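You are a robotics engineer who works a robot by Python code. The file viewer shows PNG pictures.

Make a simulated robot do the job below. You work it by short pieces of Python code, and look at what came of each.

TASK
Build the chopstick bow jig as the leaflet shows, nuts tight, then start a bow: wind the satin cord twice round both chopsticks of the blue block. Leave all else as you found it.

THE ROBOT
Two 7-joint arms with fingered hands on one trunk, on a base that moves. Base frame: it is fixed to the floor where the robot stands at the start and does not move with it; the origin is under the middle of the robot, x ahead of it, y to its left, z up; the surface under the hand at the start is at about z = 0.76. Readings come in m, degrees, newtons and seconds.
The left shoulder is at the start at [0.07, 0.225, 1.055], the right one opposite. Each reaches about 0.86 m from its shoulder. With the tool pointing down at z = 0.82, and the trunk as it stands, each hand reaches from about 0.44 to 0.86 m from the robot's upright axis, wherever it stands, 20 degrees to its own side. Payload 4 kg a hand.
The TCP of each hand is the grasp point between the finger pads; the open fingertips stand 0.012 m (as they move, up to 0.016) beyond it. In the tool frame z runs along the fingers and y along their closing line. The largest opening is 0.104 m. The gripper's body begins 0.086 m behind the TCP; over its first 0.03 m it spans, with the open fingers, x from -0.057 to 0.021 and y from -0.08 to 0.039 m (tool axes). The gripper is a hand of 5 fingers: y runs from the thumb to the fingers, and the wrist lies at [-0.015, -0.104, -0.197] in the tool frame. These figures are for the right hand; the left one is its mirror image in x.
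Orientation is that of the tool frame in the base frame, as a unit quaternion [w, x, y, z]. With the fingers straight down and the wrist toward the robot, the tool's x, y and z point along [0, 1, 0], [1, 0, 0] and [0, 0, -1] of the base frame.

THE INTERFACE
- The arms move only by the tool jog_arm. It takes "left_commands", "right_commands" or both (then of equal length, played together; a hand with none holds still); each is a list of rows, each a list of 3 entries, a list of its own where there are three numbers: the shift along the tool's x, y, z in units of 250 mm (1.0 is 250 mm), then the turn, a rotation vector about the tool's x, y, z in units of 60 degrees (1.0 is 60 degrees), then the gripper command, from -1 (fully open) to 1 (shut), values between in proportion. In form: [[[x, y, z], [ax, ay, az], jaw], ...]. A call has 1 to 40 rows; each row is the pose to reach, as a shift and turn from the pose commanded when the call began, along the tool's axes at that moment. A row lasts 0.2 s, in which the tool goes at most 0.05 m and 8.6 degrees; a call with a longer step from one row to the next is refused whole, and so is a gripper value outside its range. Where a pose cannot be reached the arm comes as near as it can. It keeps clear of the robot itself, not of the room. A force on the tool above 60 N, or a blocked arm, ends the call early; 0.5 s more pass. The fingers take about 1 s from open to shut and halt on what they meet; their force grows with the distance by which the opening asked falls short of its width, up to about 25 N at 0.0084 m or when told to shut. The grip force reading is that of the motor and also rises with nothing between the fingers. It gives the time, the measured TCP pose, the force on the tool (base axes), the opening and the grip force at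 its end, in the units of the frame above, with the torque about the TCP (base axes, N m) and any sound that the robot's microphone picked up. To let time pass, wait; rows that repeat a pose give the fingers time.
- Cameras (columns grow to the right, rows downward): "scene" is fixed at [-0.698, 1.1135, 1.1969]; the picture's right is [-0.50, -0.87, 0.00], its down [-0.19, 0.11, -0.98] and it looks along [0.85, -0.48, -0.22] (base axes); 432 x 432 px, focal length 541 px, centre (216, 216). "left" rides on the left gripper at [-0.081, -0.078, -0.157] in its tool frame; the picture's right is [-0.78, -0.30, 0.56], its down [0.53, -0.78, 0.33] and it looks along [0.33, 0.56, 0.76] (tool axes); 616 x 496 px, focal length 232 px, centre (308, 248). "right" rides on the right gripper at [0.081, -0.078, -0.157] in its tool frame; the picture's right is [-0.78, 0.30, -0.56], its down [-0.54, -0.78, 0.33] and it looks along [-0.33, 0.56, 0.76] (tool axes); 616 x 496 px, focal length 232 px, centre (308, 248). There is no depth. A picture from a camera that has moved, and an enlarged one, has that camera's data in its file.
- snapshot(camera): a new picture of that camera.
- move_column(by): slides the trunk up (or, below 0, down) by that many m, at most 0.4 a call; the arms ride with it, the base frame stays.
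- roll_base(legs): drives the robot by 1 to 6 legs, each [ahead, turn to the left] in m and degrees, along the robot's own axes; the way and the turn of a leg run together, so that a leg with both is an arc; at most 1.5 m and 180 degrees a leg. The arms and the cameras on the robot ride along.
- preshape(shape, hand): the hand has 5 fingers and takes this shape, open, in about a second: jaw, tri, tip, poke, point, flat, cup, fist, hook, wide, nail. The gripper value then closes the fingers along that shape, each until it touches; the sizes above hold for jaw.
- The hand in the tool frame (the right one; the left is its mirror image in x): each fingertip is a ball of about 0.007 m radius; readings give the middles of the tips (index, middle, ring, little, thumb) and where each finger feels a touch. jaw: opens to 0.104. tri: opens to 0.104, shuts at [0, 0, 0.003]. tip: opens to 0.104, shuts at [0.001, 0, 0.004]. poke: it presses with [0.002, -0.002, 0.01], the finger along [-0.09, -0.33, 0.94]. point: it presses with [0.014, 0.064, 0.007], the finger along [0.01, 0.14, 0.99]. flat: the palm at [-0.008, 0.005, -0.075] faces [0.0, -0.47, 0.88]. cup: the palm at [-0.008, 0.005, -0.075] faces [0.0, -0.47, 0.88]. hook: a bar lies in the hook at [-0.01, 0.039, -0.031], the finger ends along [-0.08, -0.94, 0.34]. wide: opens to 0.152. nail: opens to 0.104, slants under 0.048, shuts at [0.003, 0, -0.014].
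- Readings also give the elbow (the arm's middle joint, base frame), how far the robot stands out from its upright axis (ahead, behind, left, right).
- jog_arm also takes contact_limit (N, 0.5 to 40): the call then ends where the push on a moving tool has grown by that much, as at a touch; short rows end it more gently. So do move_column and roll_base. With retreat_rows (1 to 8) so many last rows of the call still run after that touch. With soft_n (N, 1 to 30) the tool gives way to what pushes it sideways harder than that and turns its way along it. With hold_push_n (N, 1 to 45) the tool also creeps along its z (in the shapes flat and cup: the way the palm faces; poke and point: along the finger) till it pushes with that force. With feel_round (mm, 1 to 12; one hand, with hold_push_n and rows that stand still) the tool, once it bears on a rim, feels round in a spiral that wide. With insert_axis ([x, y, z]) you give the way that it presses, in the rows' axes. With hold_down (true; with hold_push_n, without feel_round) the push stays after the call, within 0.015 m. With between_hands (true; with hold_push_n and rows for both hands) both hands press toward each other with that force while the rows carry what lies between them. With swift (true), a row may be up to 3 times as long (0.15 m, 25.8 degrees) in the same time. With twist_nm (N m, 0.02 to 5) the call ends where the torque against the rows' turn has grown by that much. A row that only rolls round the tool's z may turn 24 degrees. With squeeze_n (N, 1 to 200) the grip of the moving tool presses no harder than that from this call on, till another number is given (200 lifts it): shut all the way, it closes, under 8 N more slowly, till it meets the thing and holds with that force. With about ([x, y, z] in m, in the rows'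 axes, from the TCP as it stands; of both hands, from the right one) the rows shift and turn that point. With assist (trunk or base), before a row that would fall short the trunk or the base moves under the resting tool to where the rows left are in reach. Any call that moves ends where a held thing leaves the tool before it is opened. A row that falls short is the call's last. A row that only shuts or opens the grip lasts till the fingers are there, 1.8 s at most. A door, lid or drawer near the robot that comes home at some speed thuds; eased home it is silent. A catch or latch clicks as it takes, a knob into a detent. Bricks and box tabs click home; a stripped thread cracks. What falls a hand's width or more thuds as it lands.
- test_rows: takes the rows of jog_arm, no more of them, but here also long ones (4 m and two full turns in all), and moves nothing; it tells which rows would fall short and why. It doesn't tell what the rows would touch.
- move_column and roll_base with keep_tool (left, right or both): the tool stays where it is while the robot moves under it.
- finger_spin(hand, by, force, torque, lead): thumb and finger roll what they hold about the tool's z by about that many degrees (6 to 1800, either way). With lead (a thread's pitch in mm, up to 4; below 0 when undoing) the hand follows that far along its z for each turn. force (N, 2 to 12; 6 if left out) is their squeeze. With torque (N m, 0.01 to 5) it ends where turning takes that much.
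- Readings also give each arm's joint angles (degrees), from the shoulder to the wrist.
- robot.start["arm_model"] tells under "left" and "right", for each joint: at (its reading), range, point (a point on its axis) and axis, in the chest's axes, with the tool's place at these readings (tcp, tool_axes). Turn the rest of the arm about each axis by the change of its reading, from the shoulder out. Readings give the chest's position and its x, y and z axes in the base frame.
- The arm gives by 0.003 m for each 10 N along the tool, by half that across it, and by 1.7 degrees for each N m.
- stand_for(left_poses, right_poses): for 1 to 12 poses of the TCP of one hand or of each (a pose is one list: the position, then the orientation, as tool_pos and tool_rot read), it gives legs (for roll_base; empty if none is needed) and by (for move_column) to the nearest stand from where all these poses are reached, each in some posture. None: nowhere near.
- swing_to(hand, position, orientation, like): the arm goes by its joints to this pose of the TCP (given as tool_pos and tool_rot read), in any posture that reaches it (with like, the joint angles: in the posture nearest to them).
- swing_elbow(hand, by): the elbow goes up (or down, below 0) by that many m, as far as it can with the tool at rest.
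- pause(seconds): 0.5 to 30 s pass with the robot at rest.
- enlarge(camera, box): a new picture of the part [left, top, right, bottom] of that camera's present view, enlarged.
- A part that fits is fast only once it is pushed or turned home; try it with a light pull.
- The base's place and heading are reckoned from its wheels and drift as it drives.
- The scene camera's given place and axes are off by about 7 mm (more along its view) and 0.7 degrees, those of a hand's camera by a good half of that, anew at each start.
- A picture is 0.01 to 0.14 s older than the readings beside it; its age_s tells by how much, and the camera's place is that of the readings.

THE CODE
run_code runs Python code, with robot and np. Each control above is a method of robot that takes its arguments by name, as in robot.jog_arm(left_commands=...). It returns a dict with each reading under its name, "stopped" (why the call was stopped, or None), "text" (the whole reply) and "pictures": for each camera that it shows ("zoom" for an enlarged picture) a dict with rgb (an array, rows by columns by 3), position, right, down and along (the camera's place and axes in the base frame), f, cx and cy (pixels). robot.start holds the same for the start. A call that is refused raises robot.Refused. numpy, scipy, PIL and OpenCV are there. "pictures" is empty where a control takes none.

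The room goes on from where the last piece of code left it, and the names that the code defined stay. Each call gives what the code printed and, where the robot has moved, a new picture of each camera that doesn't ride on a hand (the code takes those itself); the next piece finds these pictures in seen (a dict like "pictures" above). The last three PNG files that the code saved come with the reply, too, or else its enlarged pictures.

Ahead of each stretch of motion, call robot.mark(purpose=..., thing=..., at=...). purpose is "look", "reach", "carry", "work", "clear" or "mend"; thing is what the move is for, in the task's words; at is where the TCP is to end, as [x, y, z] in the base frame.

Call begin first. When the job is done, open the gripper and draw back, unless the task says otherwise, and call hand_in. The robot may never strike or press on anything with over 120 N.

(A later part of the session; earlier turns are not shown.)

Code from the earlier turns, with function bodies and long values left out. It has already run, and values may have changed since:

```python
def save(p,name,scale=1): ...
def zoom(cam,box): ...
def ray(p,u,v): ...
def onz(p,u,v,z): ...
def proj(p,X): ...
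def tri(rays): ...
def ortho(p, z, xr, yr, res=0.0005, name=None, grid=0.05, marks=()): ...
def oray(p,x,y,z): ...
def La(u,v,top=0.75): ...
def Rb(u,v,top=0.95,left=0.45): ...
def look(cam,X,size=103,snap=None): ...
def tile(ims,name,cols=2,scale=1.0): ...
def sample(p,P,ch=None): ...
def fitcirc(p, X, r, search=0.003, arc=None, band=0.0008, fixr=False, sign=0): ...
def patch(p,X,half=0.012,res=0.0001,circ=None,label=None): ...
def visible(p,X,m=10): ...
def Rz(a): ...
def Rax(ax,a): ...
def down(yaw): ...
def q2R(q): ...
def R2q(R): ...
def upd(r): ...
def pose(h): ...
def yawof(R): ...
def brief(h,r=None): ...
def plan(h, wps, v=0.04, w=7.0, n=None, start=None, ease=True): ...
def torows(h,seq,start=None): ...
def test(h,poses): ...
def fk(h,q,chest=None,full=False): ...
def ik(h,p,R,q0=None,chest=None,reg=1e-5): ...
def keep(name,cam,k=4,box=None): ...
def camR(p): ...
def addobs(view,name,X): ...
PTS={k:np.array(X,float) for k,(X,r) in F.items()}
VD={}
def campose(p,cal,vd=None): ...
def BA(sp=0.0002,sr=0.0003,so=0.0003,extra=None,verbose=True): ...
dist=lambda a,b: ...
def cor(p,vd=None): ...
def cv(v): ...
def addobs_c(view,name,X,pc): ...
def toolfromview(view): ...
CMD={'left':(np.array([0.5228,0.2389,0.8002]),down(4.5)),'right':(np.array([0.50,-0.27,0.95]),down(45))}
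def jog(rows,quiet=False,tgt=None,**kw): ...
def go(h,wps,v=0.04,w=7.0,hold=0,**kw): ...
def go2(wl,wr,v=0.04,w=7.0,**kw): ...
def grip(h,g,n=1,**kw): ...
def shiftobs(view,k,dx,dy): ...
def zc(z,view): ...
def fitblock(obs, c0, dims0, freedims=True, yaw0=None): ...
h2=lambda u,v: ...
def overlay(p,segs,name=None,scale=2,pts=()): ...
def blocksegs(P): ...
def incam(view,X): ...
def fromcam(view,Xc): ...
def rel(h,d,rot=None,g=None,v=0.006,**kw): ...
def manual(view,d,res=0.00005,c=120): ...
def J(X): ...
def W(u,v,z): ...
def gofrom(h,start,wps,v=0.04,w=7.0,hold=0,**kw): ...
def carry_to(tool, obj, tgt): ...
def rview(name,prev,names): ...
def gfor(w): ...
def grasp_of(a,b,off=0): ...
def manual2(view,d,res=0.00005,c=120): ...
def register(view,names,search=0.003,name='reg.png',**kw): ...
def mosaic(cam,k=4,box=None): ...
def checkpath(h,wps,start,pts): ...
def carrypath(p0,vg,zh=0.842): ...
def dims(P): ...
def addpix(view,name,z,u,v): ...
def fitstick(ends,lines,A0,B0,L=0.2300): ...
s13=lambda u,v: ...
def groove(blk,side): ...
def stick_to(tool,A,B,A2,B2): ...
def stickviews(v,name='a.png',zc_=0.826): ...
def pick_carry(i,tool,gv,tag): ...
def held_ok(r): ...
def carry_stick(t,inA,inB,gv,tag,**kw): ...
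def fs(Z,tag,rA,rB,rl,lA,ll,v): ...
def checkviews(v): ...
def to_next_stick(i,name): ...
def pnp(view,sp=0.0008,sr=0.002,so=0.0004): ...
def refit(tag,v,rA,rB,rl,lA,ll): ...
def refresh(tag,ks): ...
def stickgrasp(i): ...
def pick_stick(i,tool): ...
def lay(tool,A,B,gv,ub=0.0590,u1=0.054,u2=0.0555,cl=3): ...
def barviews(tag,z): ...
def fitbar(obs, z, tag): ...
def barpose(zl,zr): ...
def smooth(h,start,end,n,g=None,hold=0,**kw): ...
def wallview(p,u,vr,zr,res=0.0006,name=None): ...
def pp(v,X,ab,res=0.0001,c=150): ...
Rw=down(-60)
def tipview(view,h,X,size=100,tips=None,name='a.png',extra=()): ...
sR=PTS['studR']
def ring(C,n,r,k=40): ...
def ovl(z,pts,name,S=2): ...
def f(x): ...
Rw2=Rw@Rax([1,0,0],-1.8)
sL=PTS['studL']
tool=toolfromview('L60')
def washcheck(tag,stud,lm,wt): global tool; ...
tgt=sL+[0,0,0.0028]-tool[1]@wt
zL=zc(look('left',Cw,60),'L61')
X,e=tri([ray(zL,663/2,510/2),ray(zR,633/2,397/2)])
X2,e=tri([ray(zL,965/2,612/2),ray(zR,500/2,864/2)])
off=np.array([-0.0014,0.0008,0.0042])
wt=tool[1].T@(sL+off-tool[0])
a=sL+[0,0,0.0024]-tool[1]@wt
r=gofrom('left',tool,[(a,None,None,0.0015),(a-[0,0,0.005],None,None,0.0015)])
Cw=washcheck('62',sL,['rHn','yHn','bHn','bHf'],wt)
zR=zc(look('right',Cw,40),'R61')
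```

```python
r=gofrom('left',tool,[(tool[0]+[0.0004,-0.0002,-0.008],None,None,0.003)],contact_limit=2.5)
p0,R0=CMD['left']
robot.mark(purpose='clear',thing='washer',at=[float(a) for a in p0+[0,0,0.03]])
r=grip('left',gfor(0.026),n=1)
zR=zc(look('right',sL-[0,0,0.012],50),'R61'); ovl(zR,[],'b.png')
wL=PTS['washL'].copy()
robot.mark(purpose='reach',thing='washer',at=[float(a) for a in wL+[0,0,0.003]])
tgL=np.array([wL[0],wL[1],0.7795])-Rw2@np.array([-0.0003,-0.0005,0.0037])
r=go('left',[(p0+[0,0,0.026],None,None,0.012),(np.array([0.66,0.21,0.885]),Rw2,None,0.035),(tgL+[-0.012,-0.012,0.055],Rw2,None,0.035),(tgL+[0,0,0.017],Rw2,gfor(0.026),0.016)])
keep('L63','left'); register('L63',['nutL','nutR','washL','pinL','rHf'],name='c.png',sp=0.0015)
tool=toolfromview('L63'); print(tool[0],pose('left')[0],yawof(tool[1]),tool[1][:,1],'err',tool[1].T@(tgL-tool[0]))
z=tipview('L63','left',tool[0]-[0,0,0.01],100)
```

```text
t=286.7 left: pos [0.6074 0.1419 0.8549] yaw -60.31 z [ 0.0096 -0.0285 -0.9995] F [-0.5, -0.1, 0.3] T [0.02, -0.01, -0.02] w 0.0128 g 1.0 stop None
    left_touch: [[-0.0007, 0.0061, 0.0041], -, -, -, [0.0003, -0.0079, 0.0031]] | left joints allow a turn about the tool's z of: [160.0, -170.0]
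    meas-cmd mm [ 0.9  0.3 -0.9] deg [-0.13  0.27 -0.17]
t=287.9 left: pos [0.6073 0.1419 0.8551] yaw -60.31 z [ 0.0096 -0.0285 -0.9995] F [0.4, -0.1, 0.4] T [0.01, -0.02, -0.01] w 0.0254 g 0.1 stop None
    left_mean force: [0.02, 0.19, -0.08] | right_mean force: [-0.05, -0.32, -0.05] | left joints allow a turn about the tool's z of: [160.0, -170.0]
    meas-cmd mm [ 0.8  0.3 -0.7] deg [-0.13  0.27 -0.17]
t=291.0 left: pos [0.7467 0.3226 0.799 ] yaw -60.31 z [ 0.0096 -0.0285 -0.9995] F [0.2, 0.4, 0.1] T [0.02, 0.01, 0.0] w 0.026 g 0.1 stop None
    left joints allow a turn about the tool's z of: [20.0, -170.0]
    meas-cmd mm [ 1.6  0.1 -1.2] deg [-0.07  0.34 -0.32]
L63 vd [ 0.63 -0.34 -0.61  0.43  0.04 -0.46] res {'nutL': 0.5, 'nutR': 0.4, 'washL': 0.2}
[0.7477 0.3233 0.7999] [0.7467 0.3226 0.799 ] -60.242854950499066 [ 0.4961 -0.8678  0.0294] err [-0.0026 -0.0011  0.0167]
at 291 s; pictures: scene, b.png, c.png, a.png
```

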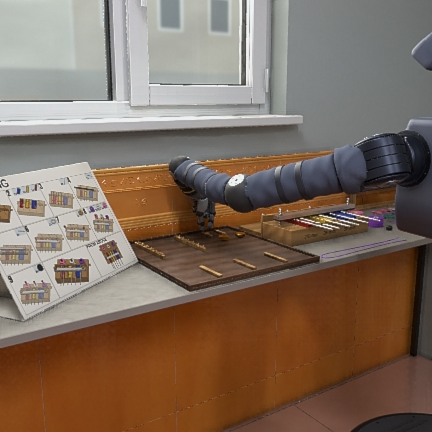

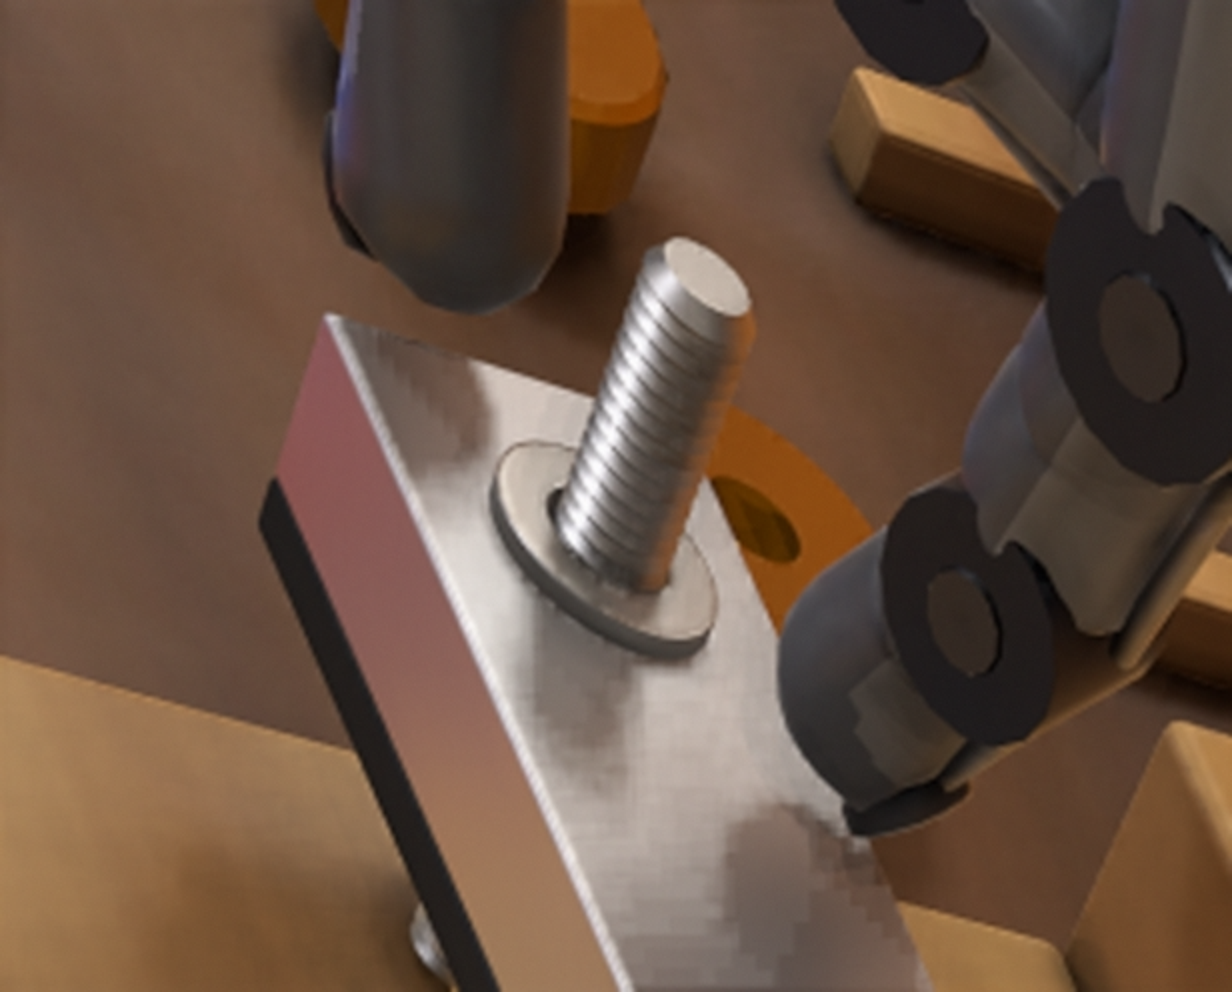

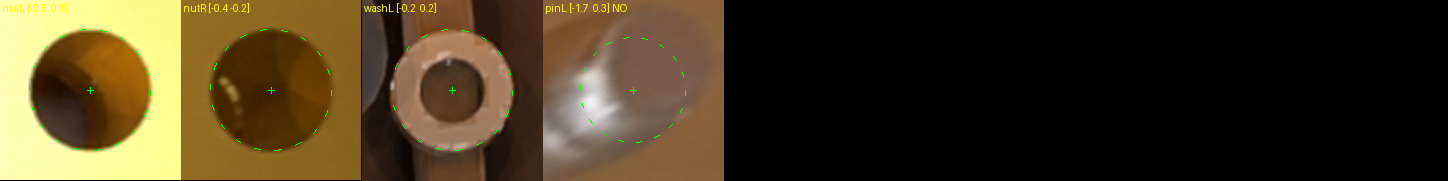

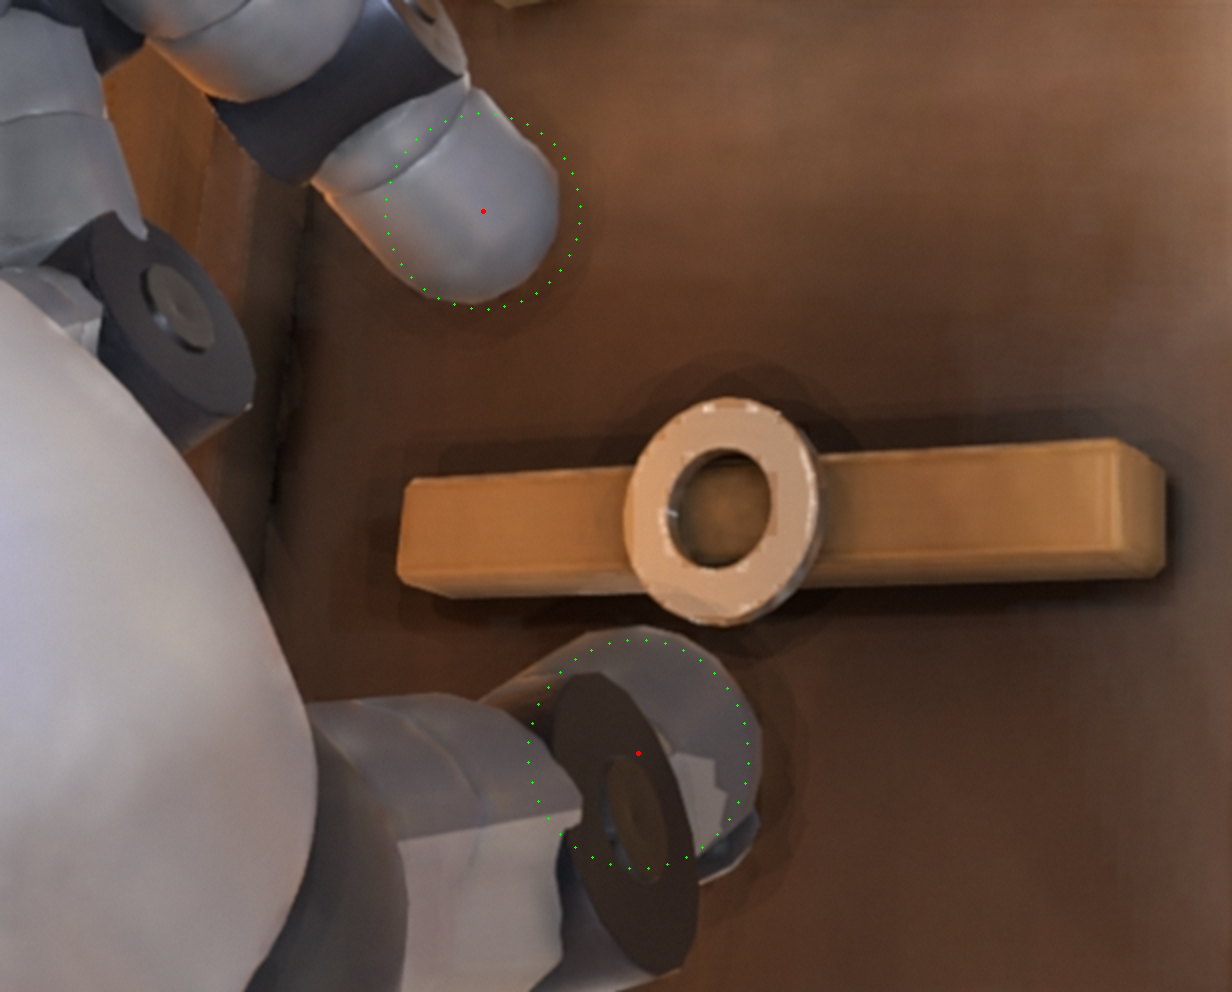

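```python
Rw3=Rw@Rax([1,0,0],-1.6)
w0=np.array([-0.0004,0.0003,0.0030])
tgL=wL-Rw3@w0
r=gofrom('left',tool,[(tgL+[0,0,0.005],Rw3,gfor(0.024),0.006),(tgL,Rw3,gfor(0.021),0.0025)],contact_limit=2.5)
keep('L64','left'); register('L64',['nutL','nutR','washL'],name='b.png',sp=0.0015)
tool=toolfromview('L64'); print(tool[0],pose('left')[0],yawof(tool[1]),tool[1][:,1],'washer in tool',tool[1].T@(wL-tool[0]))
print(r['left_fingertips'])
z=tipview('L64','left',tool[0],80)
```

```text
t=292.5 left: pos [0.7445 0.3229 0.7838] yaw -59.73 z [ 0.0135 -0.0192 -0.9997] F [1.2, 0.7, 0.1] T [0.01, 0.03, 0.0] w 0.0222 g 0.1 stop None
    left joints allow a turn about the tool's z of: [20.0, -170.0]
    meas-cmd mm [2.2 0.5 0.2] deg [0.25 0.32 0.02]
L64 vd [ 1.43  1.03  1.44  0.19 -0.36  0.3 ] res {'nutL': 0.2, 'nutR': 0.2, 'washL': 0.2}
[0.7448 0.3233 0.7847] [0.7445 0.3229 0.7838] -59.73764154220058 [ 0.5038 -0.8635  0.0242] washer in tool [-0.0005  0.0004  0.0044]
[[-0.0002, 0.0182, 0.0038], [0.0084, -0.0046, -0.0464], [0.0251, -0.0064, -0.0548], [0.0368, -0.0075, -0.0623], [-0.0007, -0.0199, 0.0029]]
at 292 s; pictures: scene, b.png, a.png
```

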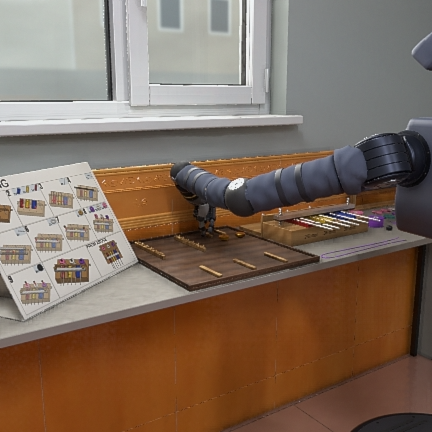

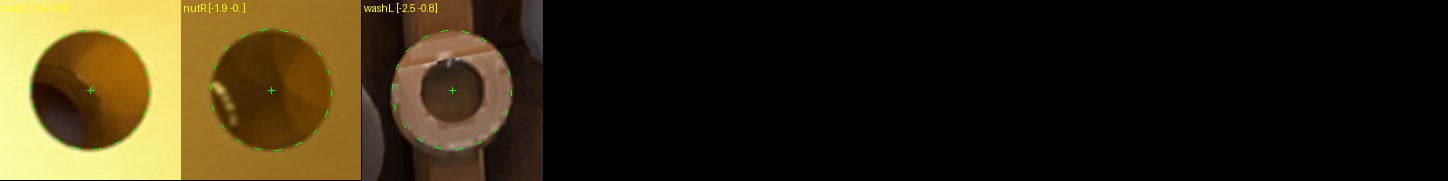

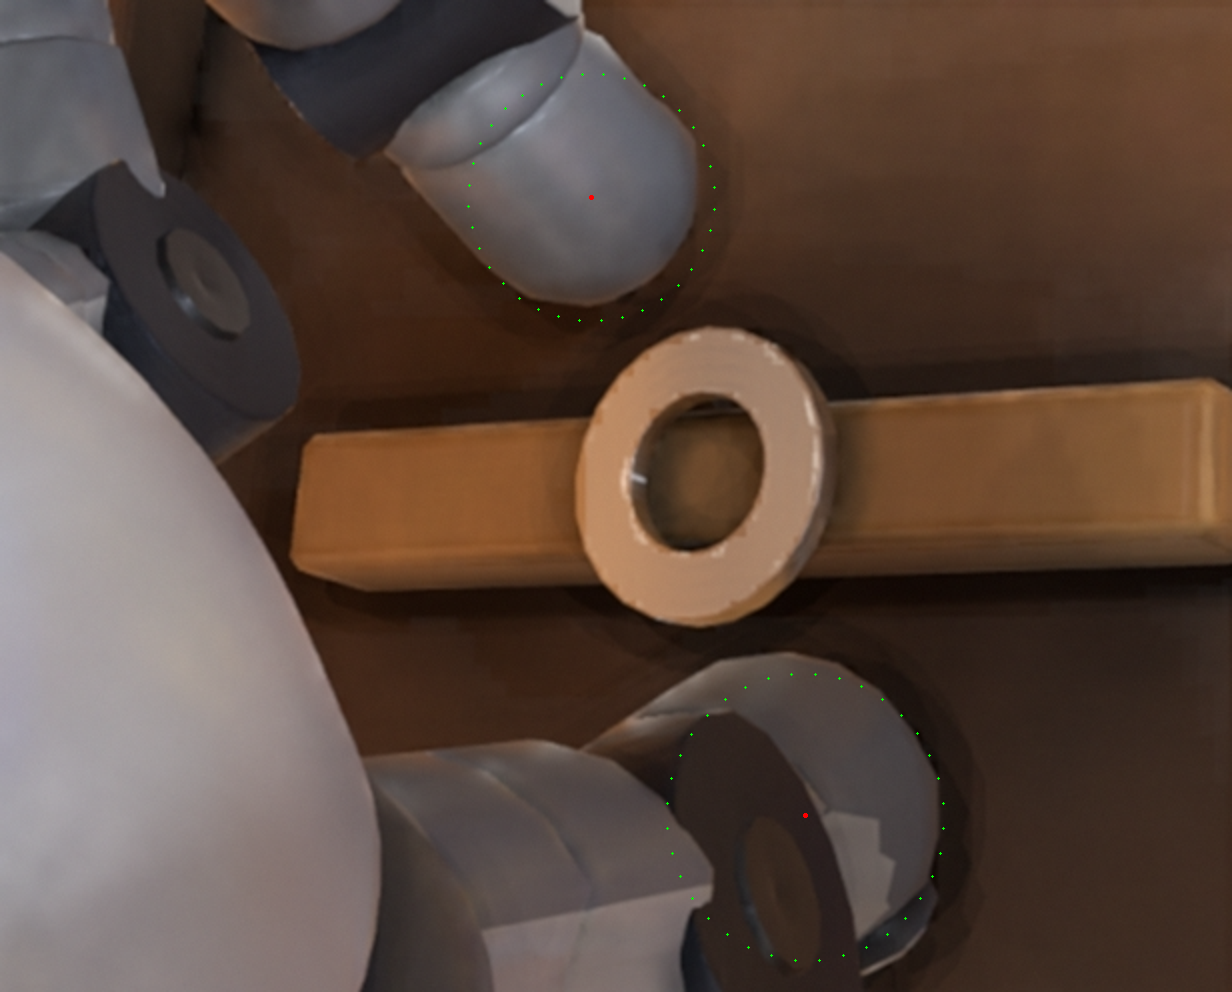

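```python
r=gofrom('left',tool,[(tool[0]+[0,0,-0.0016],None,None,0.001)])
r=grip('left',1.0,n=1,squeeze_n=1)
print(r.get('left_touch'),r['left_fingertips'])
keep('L65','left'); register('L65',['nutL','nutR'],name=None,sp=0.0015)
tool=toolfromview('L65')
z0=zc(look('left',tool[0],70),'L65')
C,rr,e=fitcirc(z0,wL,0.0043,search=0.002,band=0.0003); print(C,rr,e)
wt=tool[1].T@(C-tool[0]); print('washer top in tool',wt,tool[0])
ovl(z0,np.vstack([ring(C,[0,0,1],0.008),ring(C,[0,0,1],0.0043)]),'a.png')
```

```text
t=293.3 left: pos [0.7431 0.3216 0.78  ] yaw -59.73 z [ 0.0135 -0.0192 -0.9997] F [0.0, -1.1, 0.5] T [0.02, -0.01, 0.0] w 0.0223 g 0.2 stop None
    left_touch: [-, -, -, -, [-0.0042, -0.0229, 0.0117]] | left joints allow a turn about the tool's z of: [20.0, -170.0]
    meas-cmd mm [ 0.8 -0.8 -2. ] deg [0.25 0.32 0.02]
t=294.3 left: pos [0.7432 0.3216 0.7798] yaw -59.73 z [ 0.0135 -0.0192 -0.9997] F [0.3, -0.1, -0.1] T [0.04, 0.0, 0.01] w 0.012 g 1.0 stop None
    left_mean force: [0.12, -0.09, 0.82] | left_touch: [[0.0003, 0.0064, 0.0037], -, -, -, [-0.0014, -0.0094, 0.003]] | right_mean force: [-0.14, -0.21, -0.08] | left joints allow a turn about the tool's z of: [20.0, -170.0]
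    meas-cmd mm [ 0.9 -0.8 -2.2] deg [0.25 0.32 0.02]
[[0.0003, 0.0064, 0.0037], None, None, None, [-0.0014, -0.0094, 0.003]] [[-0.0013, 0.0117, 0.0043], [0.0078, -0.004, -0.0489], [0.0248, -0.007, -0.0563], [0.0363, -0.0082, -0.0625], [0.0002, -0.0166, 0.0032]]
L65 vd [ 1.35  0.15  1.07 -0.01 -0.4  -0.74] res {'nutL': 0.3, 'nutR': 0.3}
[0.744  0.3237 0.7803] 0.0043323008909621884 3.991998857897294e-05
washer top in tool [ 0.     -0.0015  0.0016] [0.7447 0.3225 0.7819]
at 294 s; pictures: scene, a.png
```

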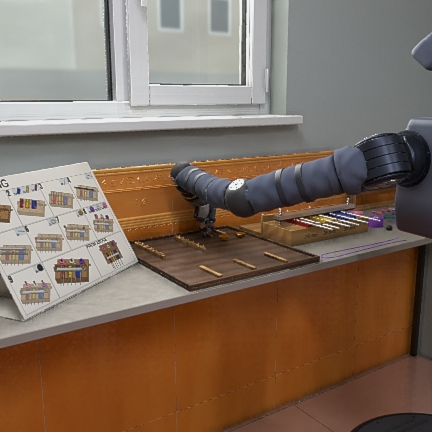

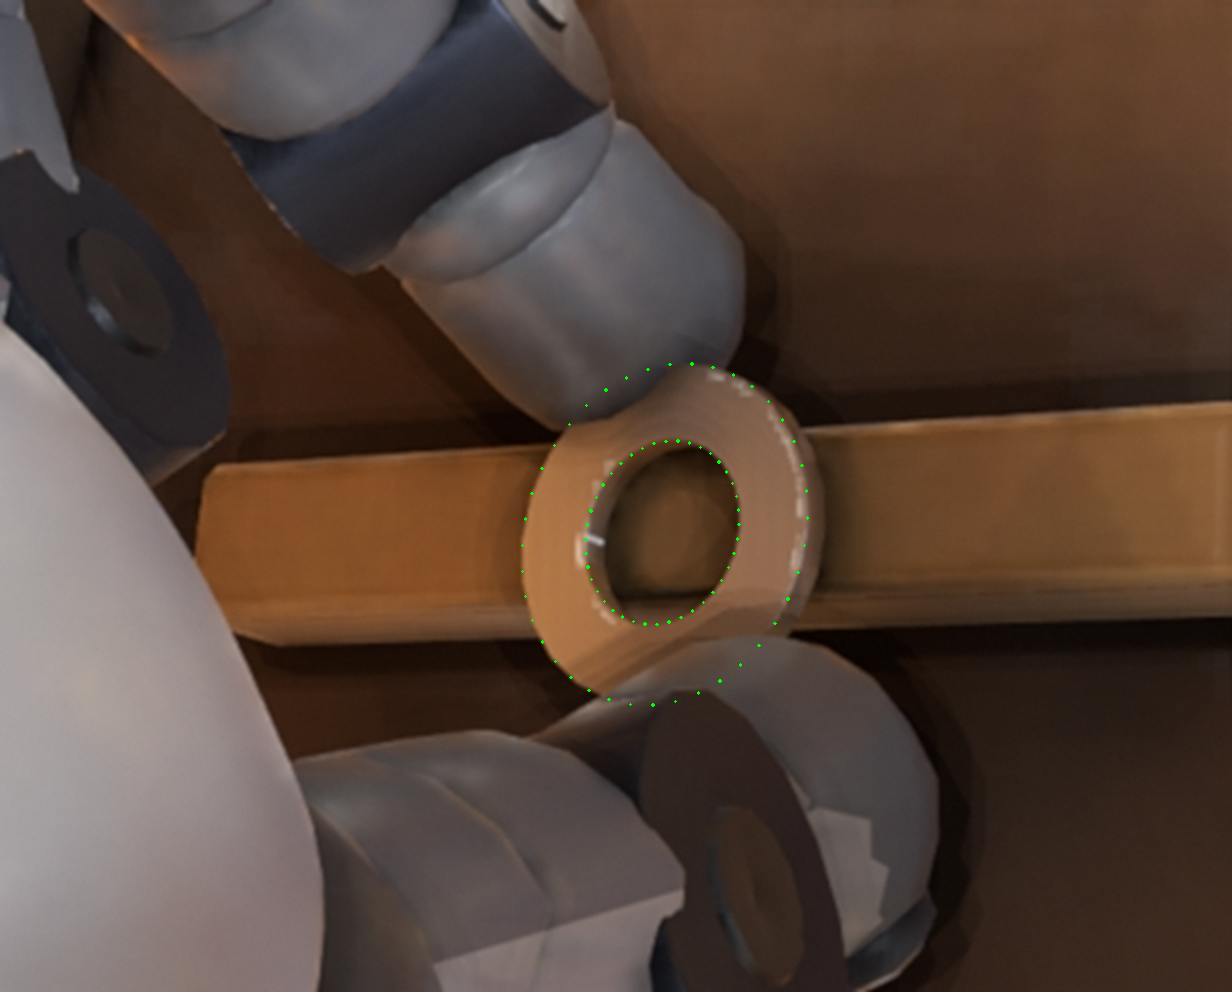

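```python
robot.mark(purpose='carry',thing='washer',at=[float(sR[0]),float(sR[1]),0.857])
box=None
zA=look('left',tool[0],70); 
r=gofrom('left',tool,[(tool[0]+[0,0,0.014],None,None,0.006)])
print(r.get('left_touch'),r['left_fingertips'])
keep('L66','left'); register('L66',['nutL','nutR'],name=None,sp=0.0015)
tool=toolfromview('L66'); Cw=tool[0]+tool[1]@wt
z0=zc(look('left',tool[0],70),'L66')
ovl(z0,np.vstack([ring(Cw,[0,0,1],0.008),ring(Cw,[0,0,1],0.0043)]),'a.png')
```

```text
t=295.5 left: pos [0.7436 0.3234 0.796 ] yaw -59.73 z [ 0.0135 -0.0192 -0.9997] F [-0.4, 1.0, -0.6] T [-0.03, 0.02, 0.03] w 0.0121 g 0.8 stop None
    left_touch: [[-0.0016, 0.006, 0.0048], -, -, -, [-0.0009, -0.0086, 0.0033]] | left joints allow a turn about the tool's z of: [20.0, -170.0]
    meas-cmd mm [1.3 1.  0. ] deg [0.25 0.32 0.02]
[[-0.0016, 0.006, 0.0048], None, None, None, [-0.0009, -0.0086, 0.0033]] [[-0.0013, 0.0117, 0.0043], [0.0082, -0.0043, -0.0489], [0.0249, -0.0068, -0.0569], [0.0363, -0.0082, -0.0625], [0.0002, -0.0166, 0.0032]]
L66 vd [ 1.03  0.09 -0.25  0.34 -0.25 -0.89] res {'nutL': 0.3, 'nutR': 0.3}
at 296 s; pictures: scene, a.png
```

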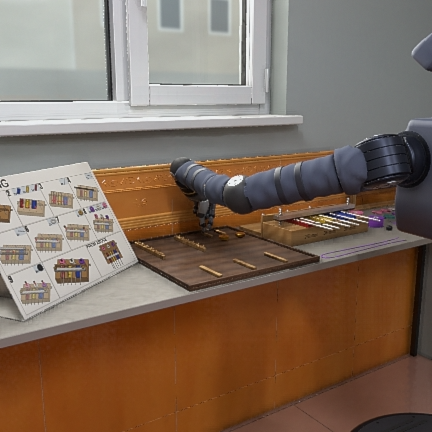

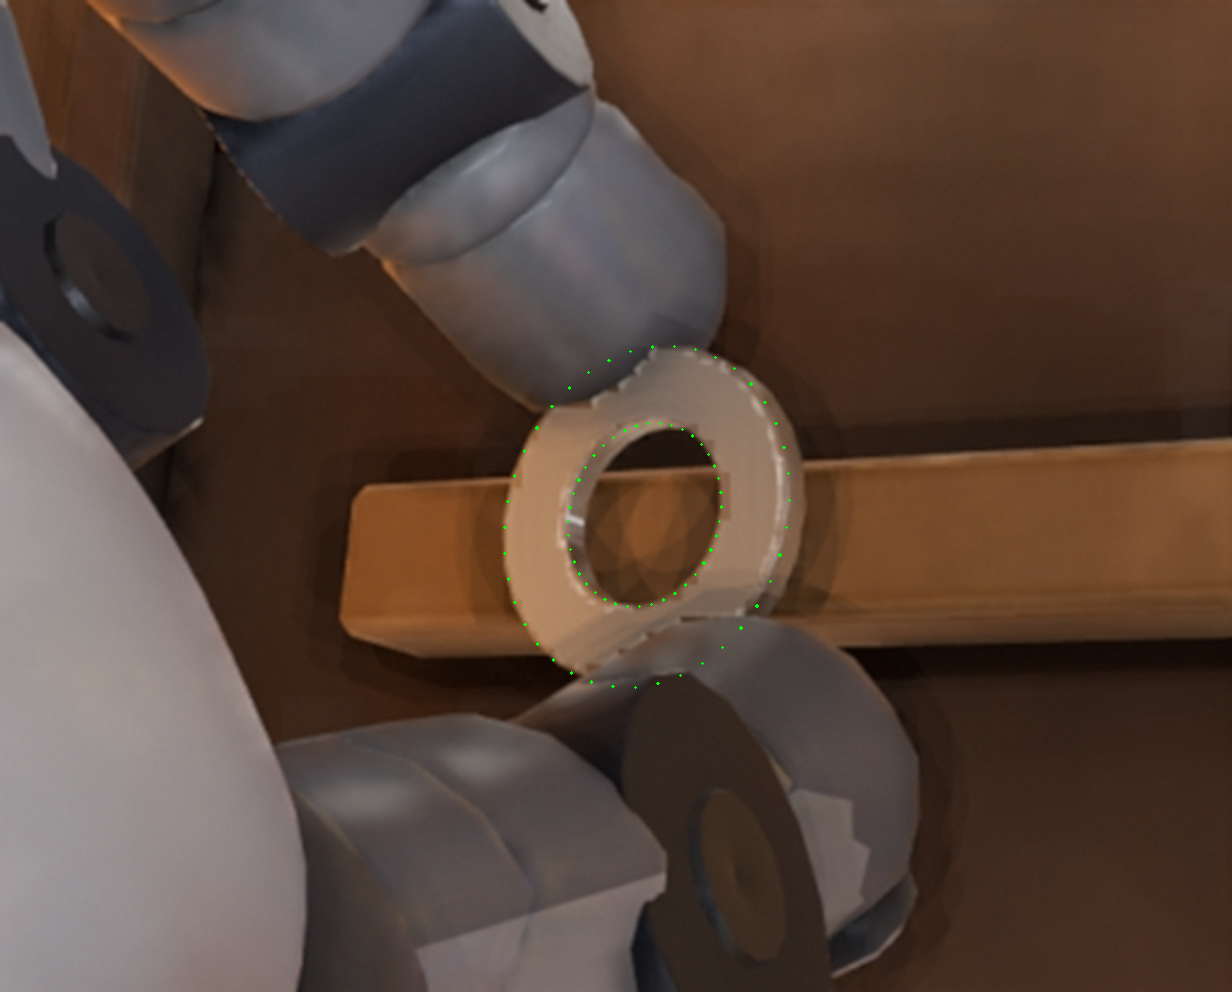

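```python
hov=sR+[0,0,0.008]-tool[1]@wt+np.array([-0.001,-0.001,0])
r=gofrom('left',tool,[(tool[0]+[-0.012,-0.015,0.055],None,None,0.025),(np.array([0.70,0.17,0.895]),None,None,0.035),(sR+[0.006,0.04,0.034],None,None,0.04),(hov,None,None,0.016)])
print(r.get('left_touch'))
LMR=['spV','spP','bHn','bHf','pinR']
def wash2(tag,stud,lm,wt,size=50):
    global zL,zR
    Cw=washcheck(tag,stud,lm,wt); zL=zc(look('left',Cw,60),'L'+tag)
    keep('R'+tag,'right'); VD['R'+tag]=np.zeros(6); register('R'+tag,['studL','spV','spP','rHn','yHn','bHn'],name=None,sp=0.002,sr=0.002)
    zR=zc(look('right',Cw,size),'R'+tag); ovl(zR,np.vstack([ring(Cw,[0,0,1],0.008),ring(Cw,[0,0,1],0.0043),ring(stud,[0,0,1],0.003,20)]),'b.png')
    return Cw
Cw=wash2('67',sR,LMR,wt)
```

```text
t=299.5 left: pos [ 0.6292 -0.1539  0.8767] yaw -59.73 z [ 0.0194 -0.0258 -0.9995] F [-1.0, 0.1, 0.7] T [-0.02, 0.01, -0.02] w 0.0121 g 1.0 stop None
    left_touch: [[-0.0008, 0.006, 0.0045], -, -, -, [-0.001, -0.0089, 0.0038]] | left joints allow a turn about the tool's z of: [60.0, -90.0]
    meas-cmd mm [ 2.4  2.3 -0.2] deg [-0.13 -0.03  0.02]
[[-0.0008, 0.006, 0.0045], None, None, None, [-0.001, -0.0089, 0.0038]]
L67 vd [ 2.44  1.16 -0.65  1.36  0.22 -0.77] res {'spV': 0.6, 'spP': 0.7, 'bHn': 0.5, 'bHf': 0.6}
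washer-stud [-0.52  0.01 10.01]
R67 vd [-0.71 -1.39 -0.85 -0.21  0.35 -1.28] res {'spV': 0.4, 'spP': 0.4, 'rHn': 0.6, 'yHn': 0.3, 'bHn': 1.4}
at 300 s; pictures: scene, a.png, b.png
```

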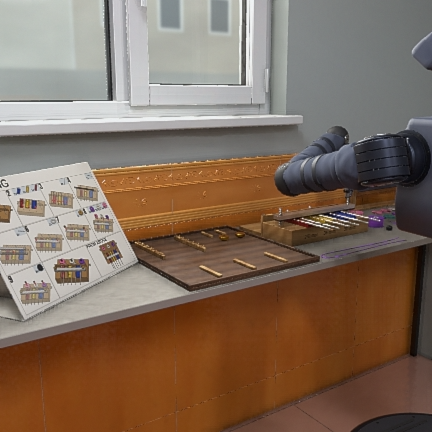

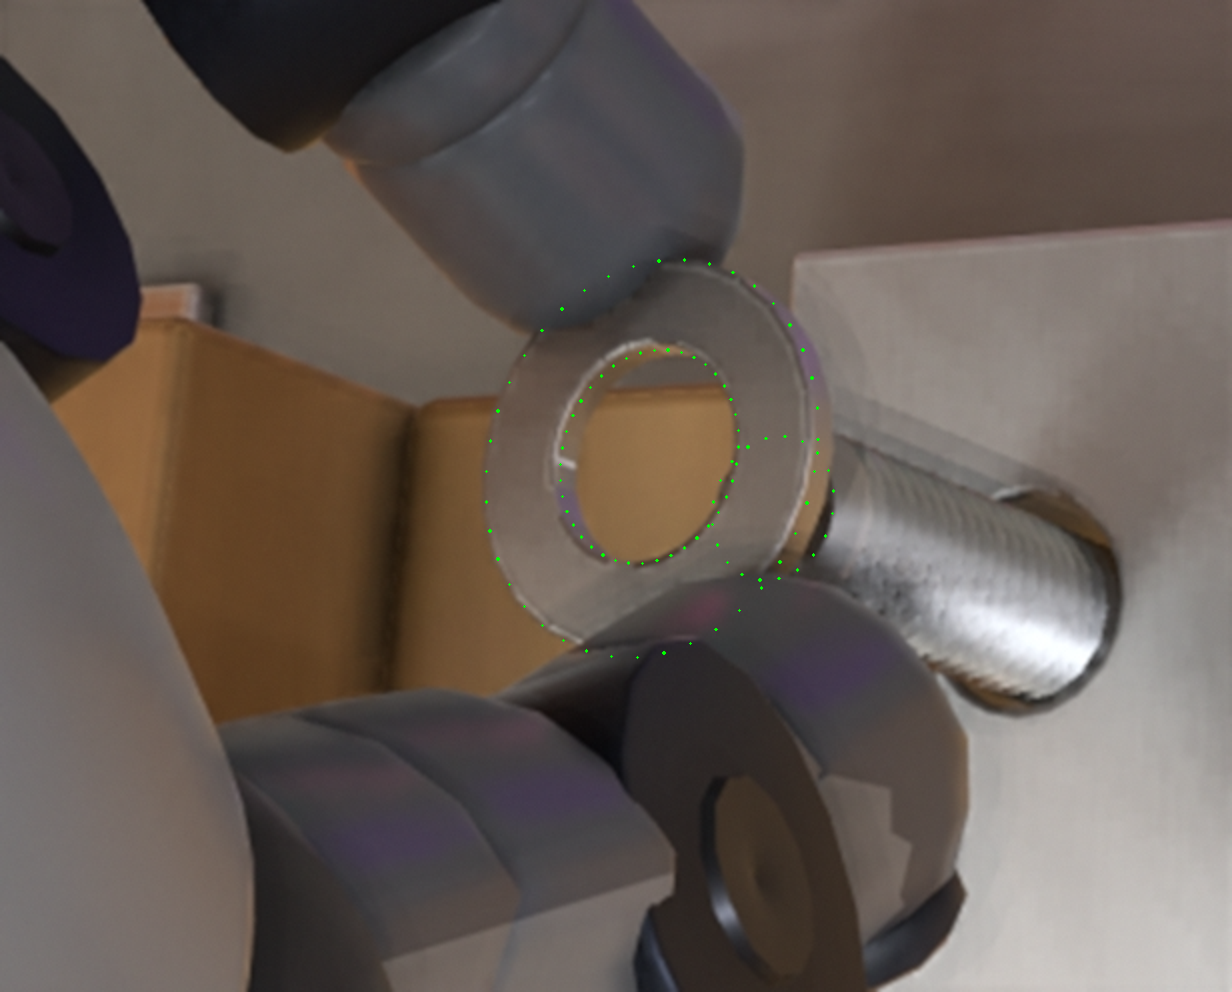

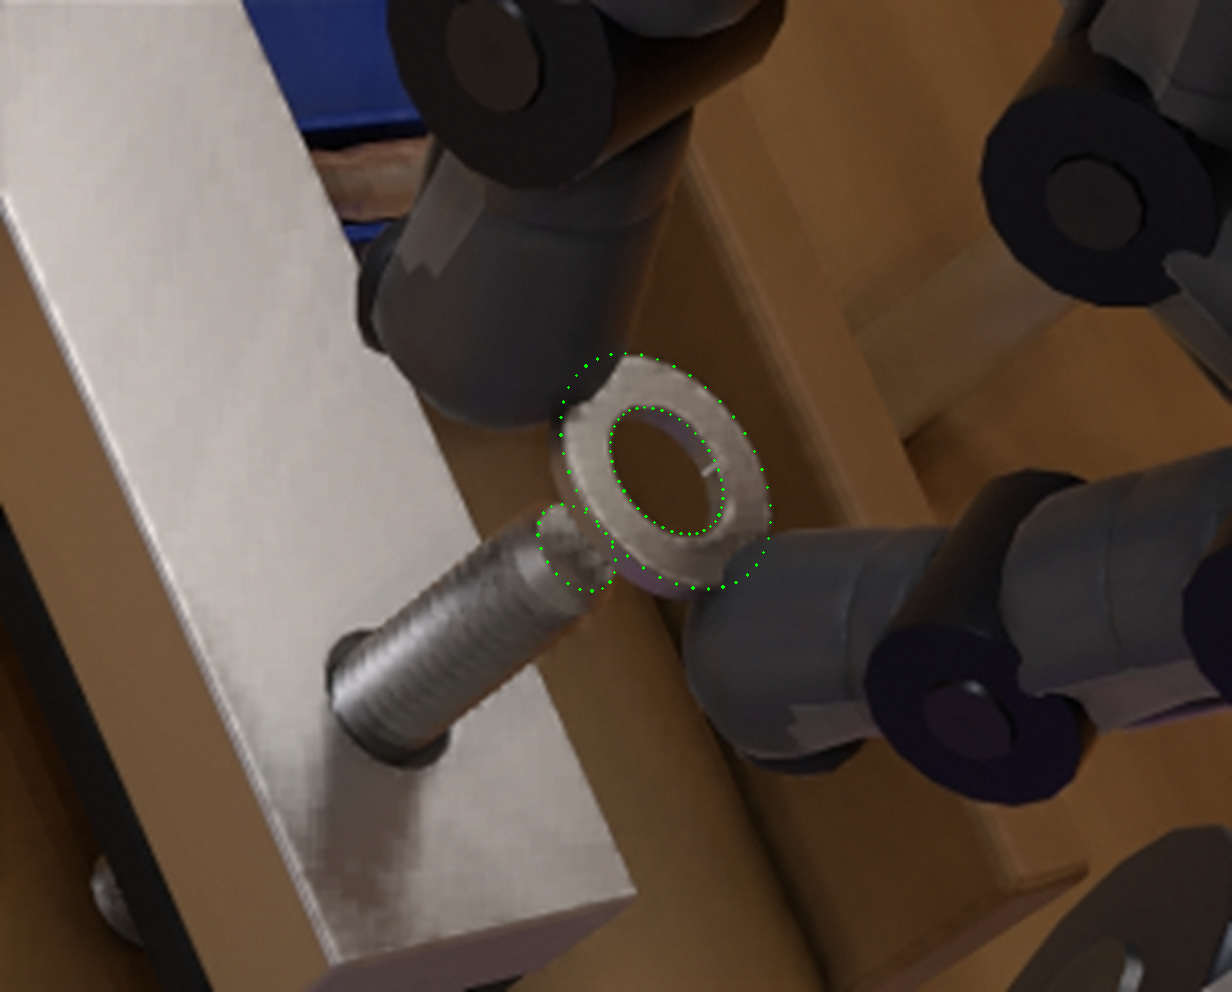

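```python
a=sR+[0,0,0.003]-tool[1]@wt
r=gofrom('left',tool,[(a,None,None,0.003)])
Cw=wash2('68',sR,LMR,wt)
```

```text
t=300.5 left: pos [ 0.629  -0.1557  0.868 ] yaw -59.73 z [ 0.0199 -0.0278 -0.9994] F [-0.3, 0.2, -0.2] T [-0.02, 0.0, -0.04] w 0.0121 g 0.6 stop None
    left_touch: [[-0.0005, 0.0058, 0.004], -, -, -, [-0.0017, -0.0094, 0.0031]] | left joints allow a turn about the tool's z of: [60.0, -90.0]
    meas-cmd mm [ 1.7  0.5 -1.8] deg [-0.24 -0.06  0.02]
L68 vd [1.61 1.37 1.17 0.85 0.31 0.07] res {'spV': 0.6, 'spP': 0.6, 'bHn': 0.4, 'bHf': 0.4}
washer-stud [ 0.01 -0.66  4.18]
R68 vd [-0.3  -1.36 -0.02  0.01  0.4  -1.42] res {'spV': 0.6, 'spP': 0.6, 'rHn': 0.5, 'yHn': 0.3, 'bHn': 1.5}
at 301 s; pictures: scene, a.png, b.png
```

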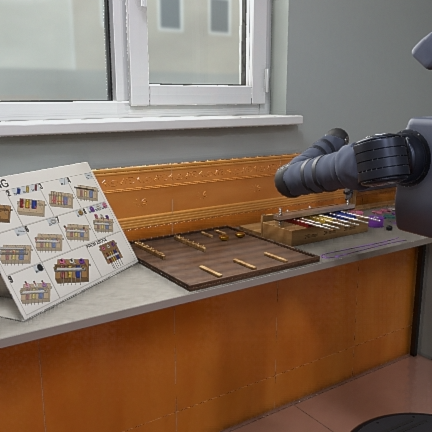

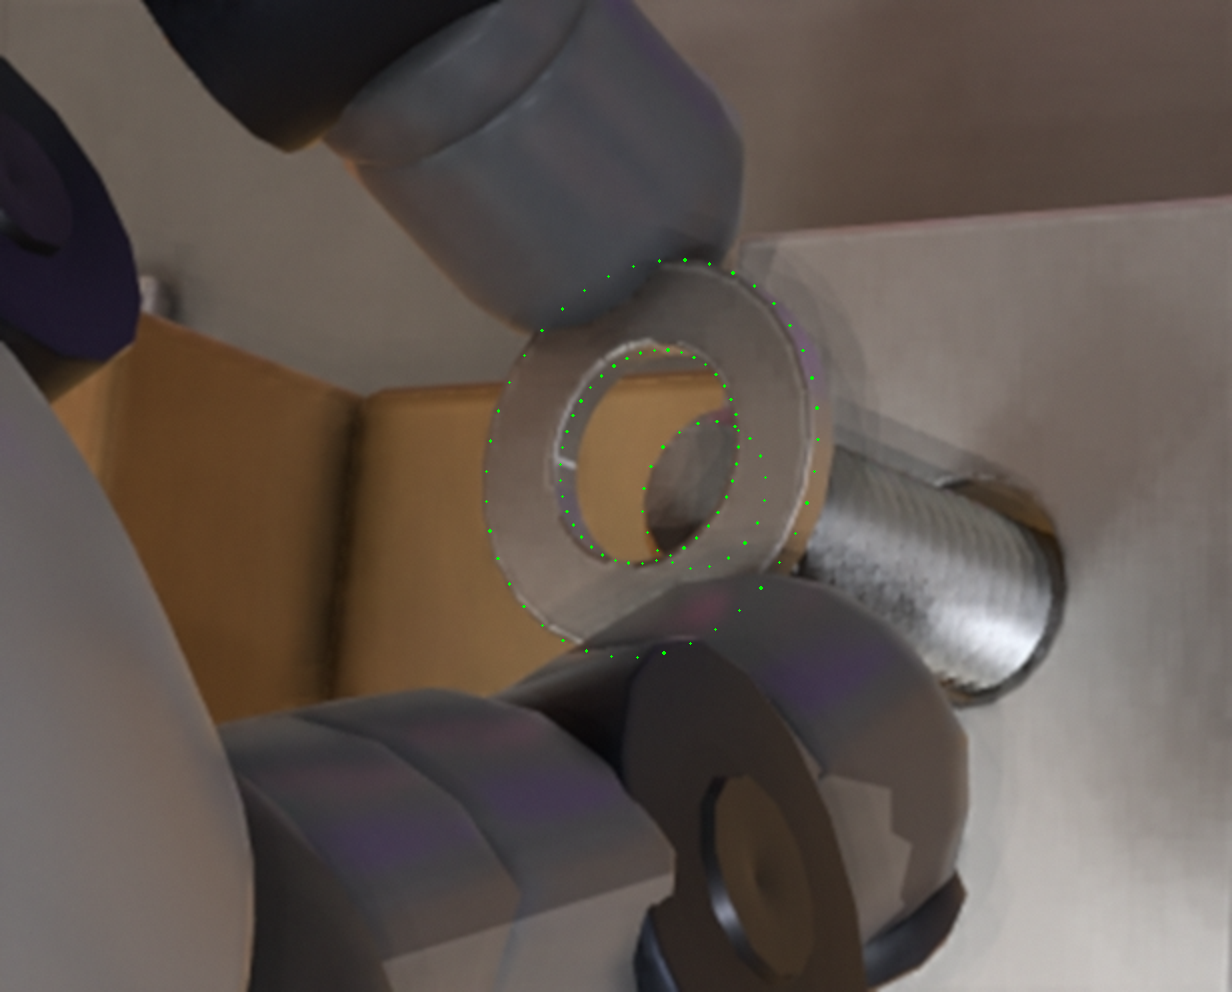

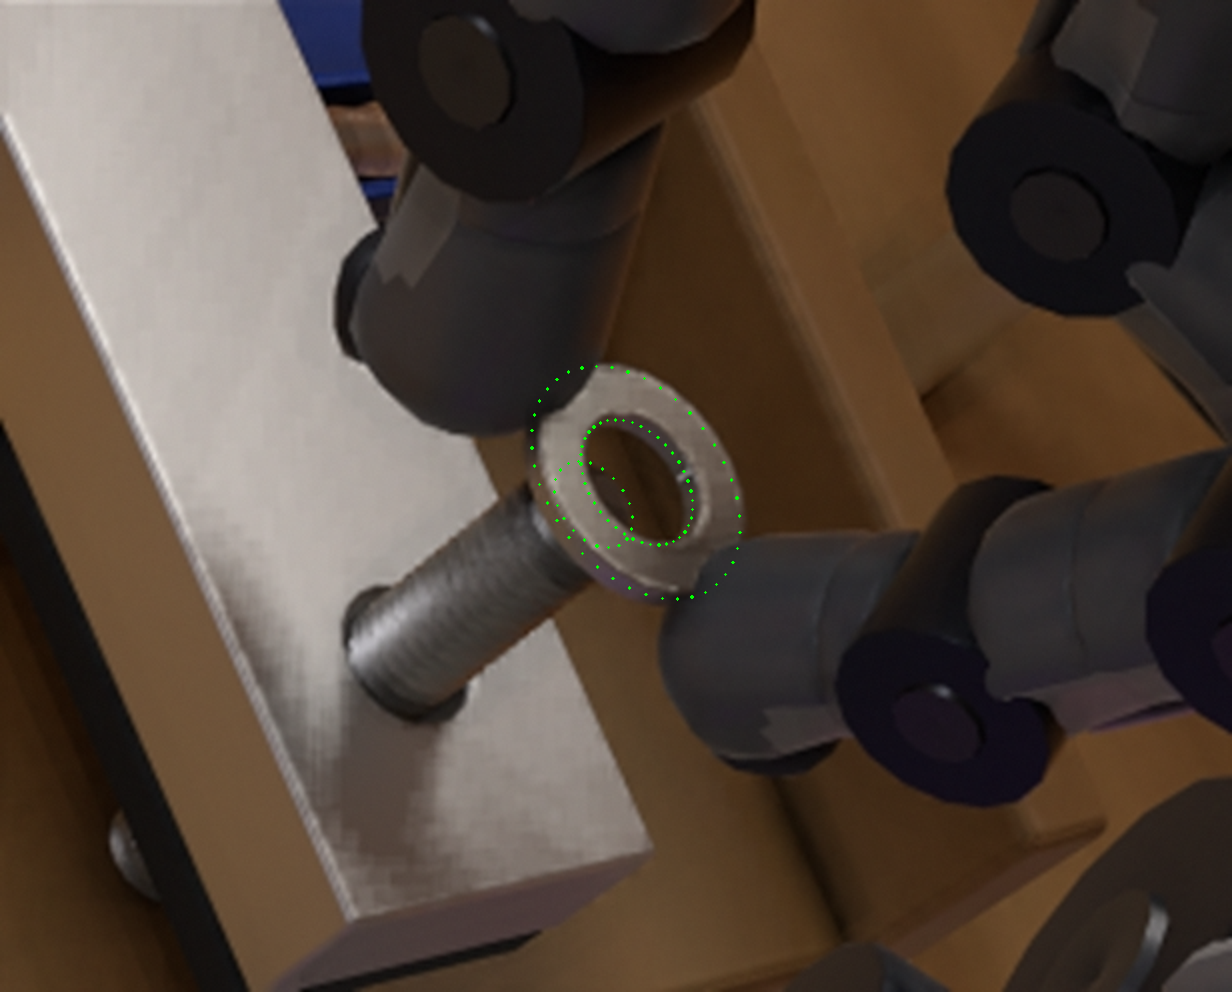

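```python
a=sR+[0,0,0.0026]-tool[1]@wt
r=gofrom('left',tool,[(a,None,None,0.0015),(a-[0,0,0.006],None,None,0.0015)])
print(r.get('left_touch'))
Cw=wash2('69',sR,LMR,wt)
```

```text
t=302.2 left: pos [ 0.6284 -0.1553  0.8607] yaw -59.73 z [ 0.0199 -0.0278 -0.9994] F [-0.2, -0.4, 0.3] T [0.01, -0.03, 0.0] w 0.0121 g 1.1 stop None
    left_touch: [[-0.0014, 0.0055, 0.0038], -, -, -, [-0.0013, -0.0092, 0.0034]] | left joints allow a turn about the tool's z of: [60.0, -90.0]
    meas-cmd mm [ 1.1  0.2 -1.6] deg [-0.24 -0.06  0.02]
[[-0.0014, 0.0055, 0.0038], None, None, None, [-0.0013, -0.0092, 0.0034]]
L69 vd [ 2.23  0.84 -0.09  0.41 -0.83  0.36] res {'spV': 1.0, 'spP': 0.8, 'bHn': 0.6, 'bHf': 0.5, 'pinR': 0.8}
washer-stud [-0.52 -0.38 -3.84]
R69 vd [-0.27 -1.29  0.02 -0.11  0.46 -1.48] res {'studL': 0.4, 'spV': 0.6, 'spP': 0.6, 'rHn': 0.4, 'yHn': 0.4, 'bHn': 1.5}
at 302 s; pictures: scene, a.png, b.png
```

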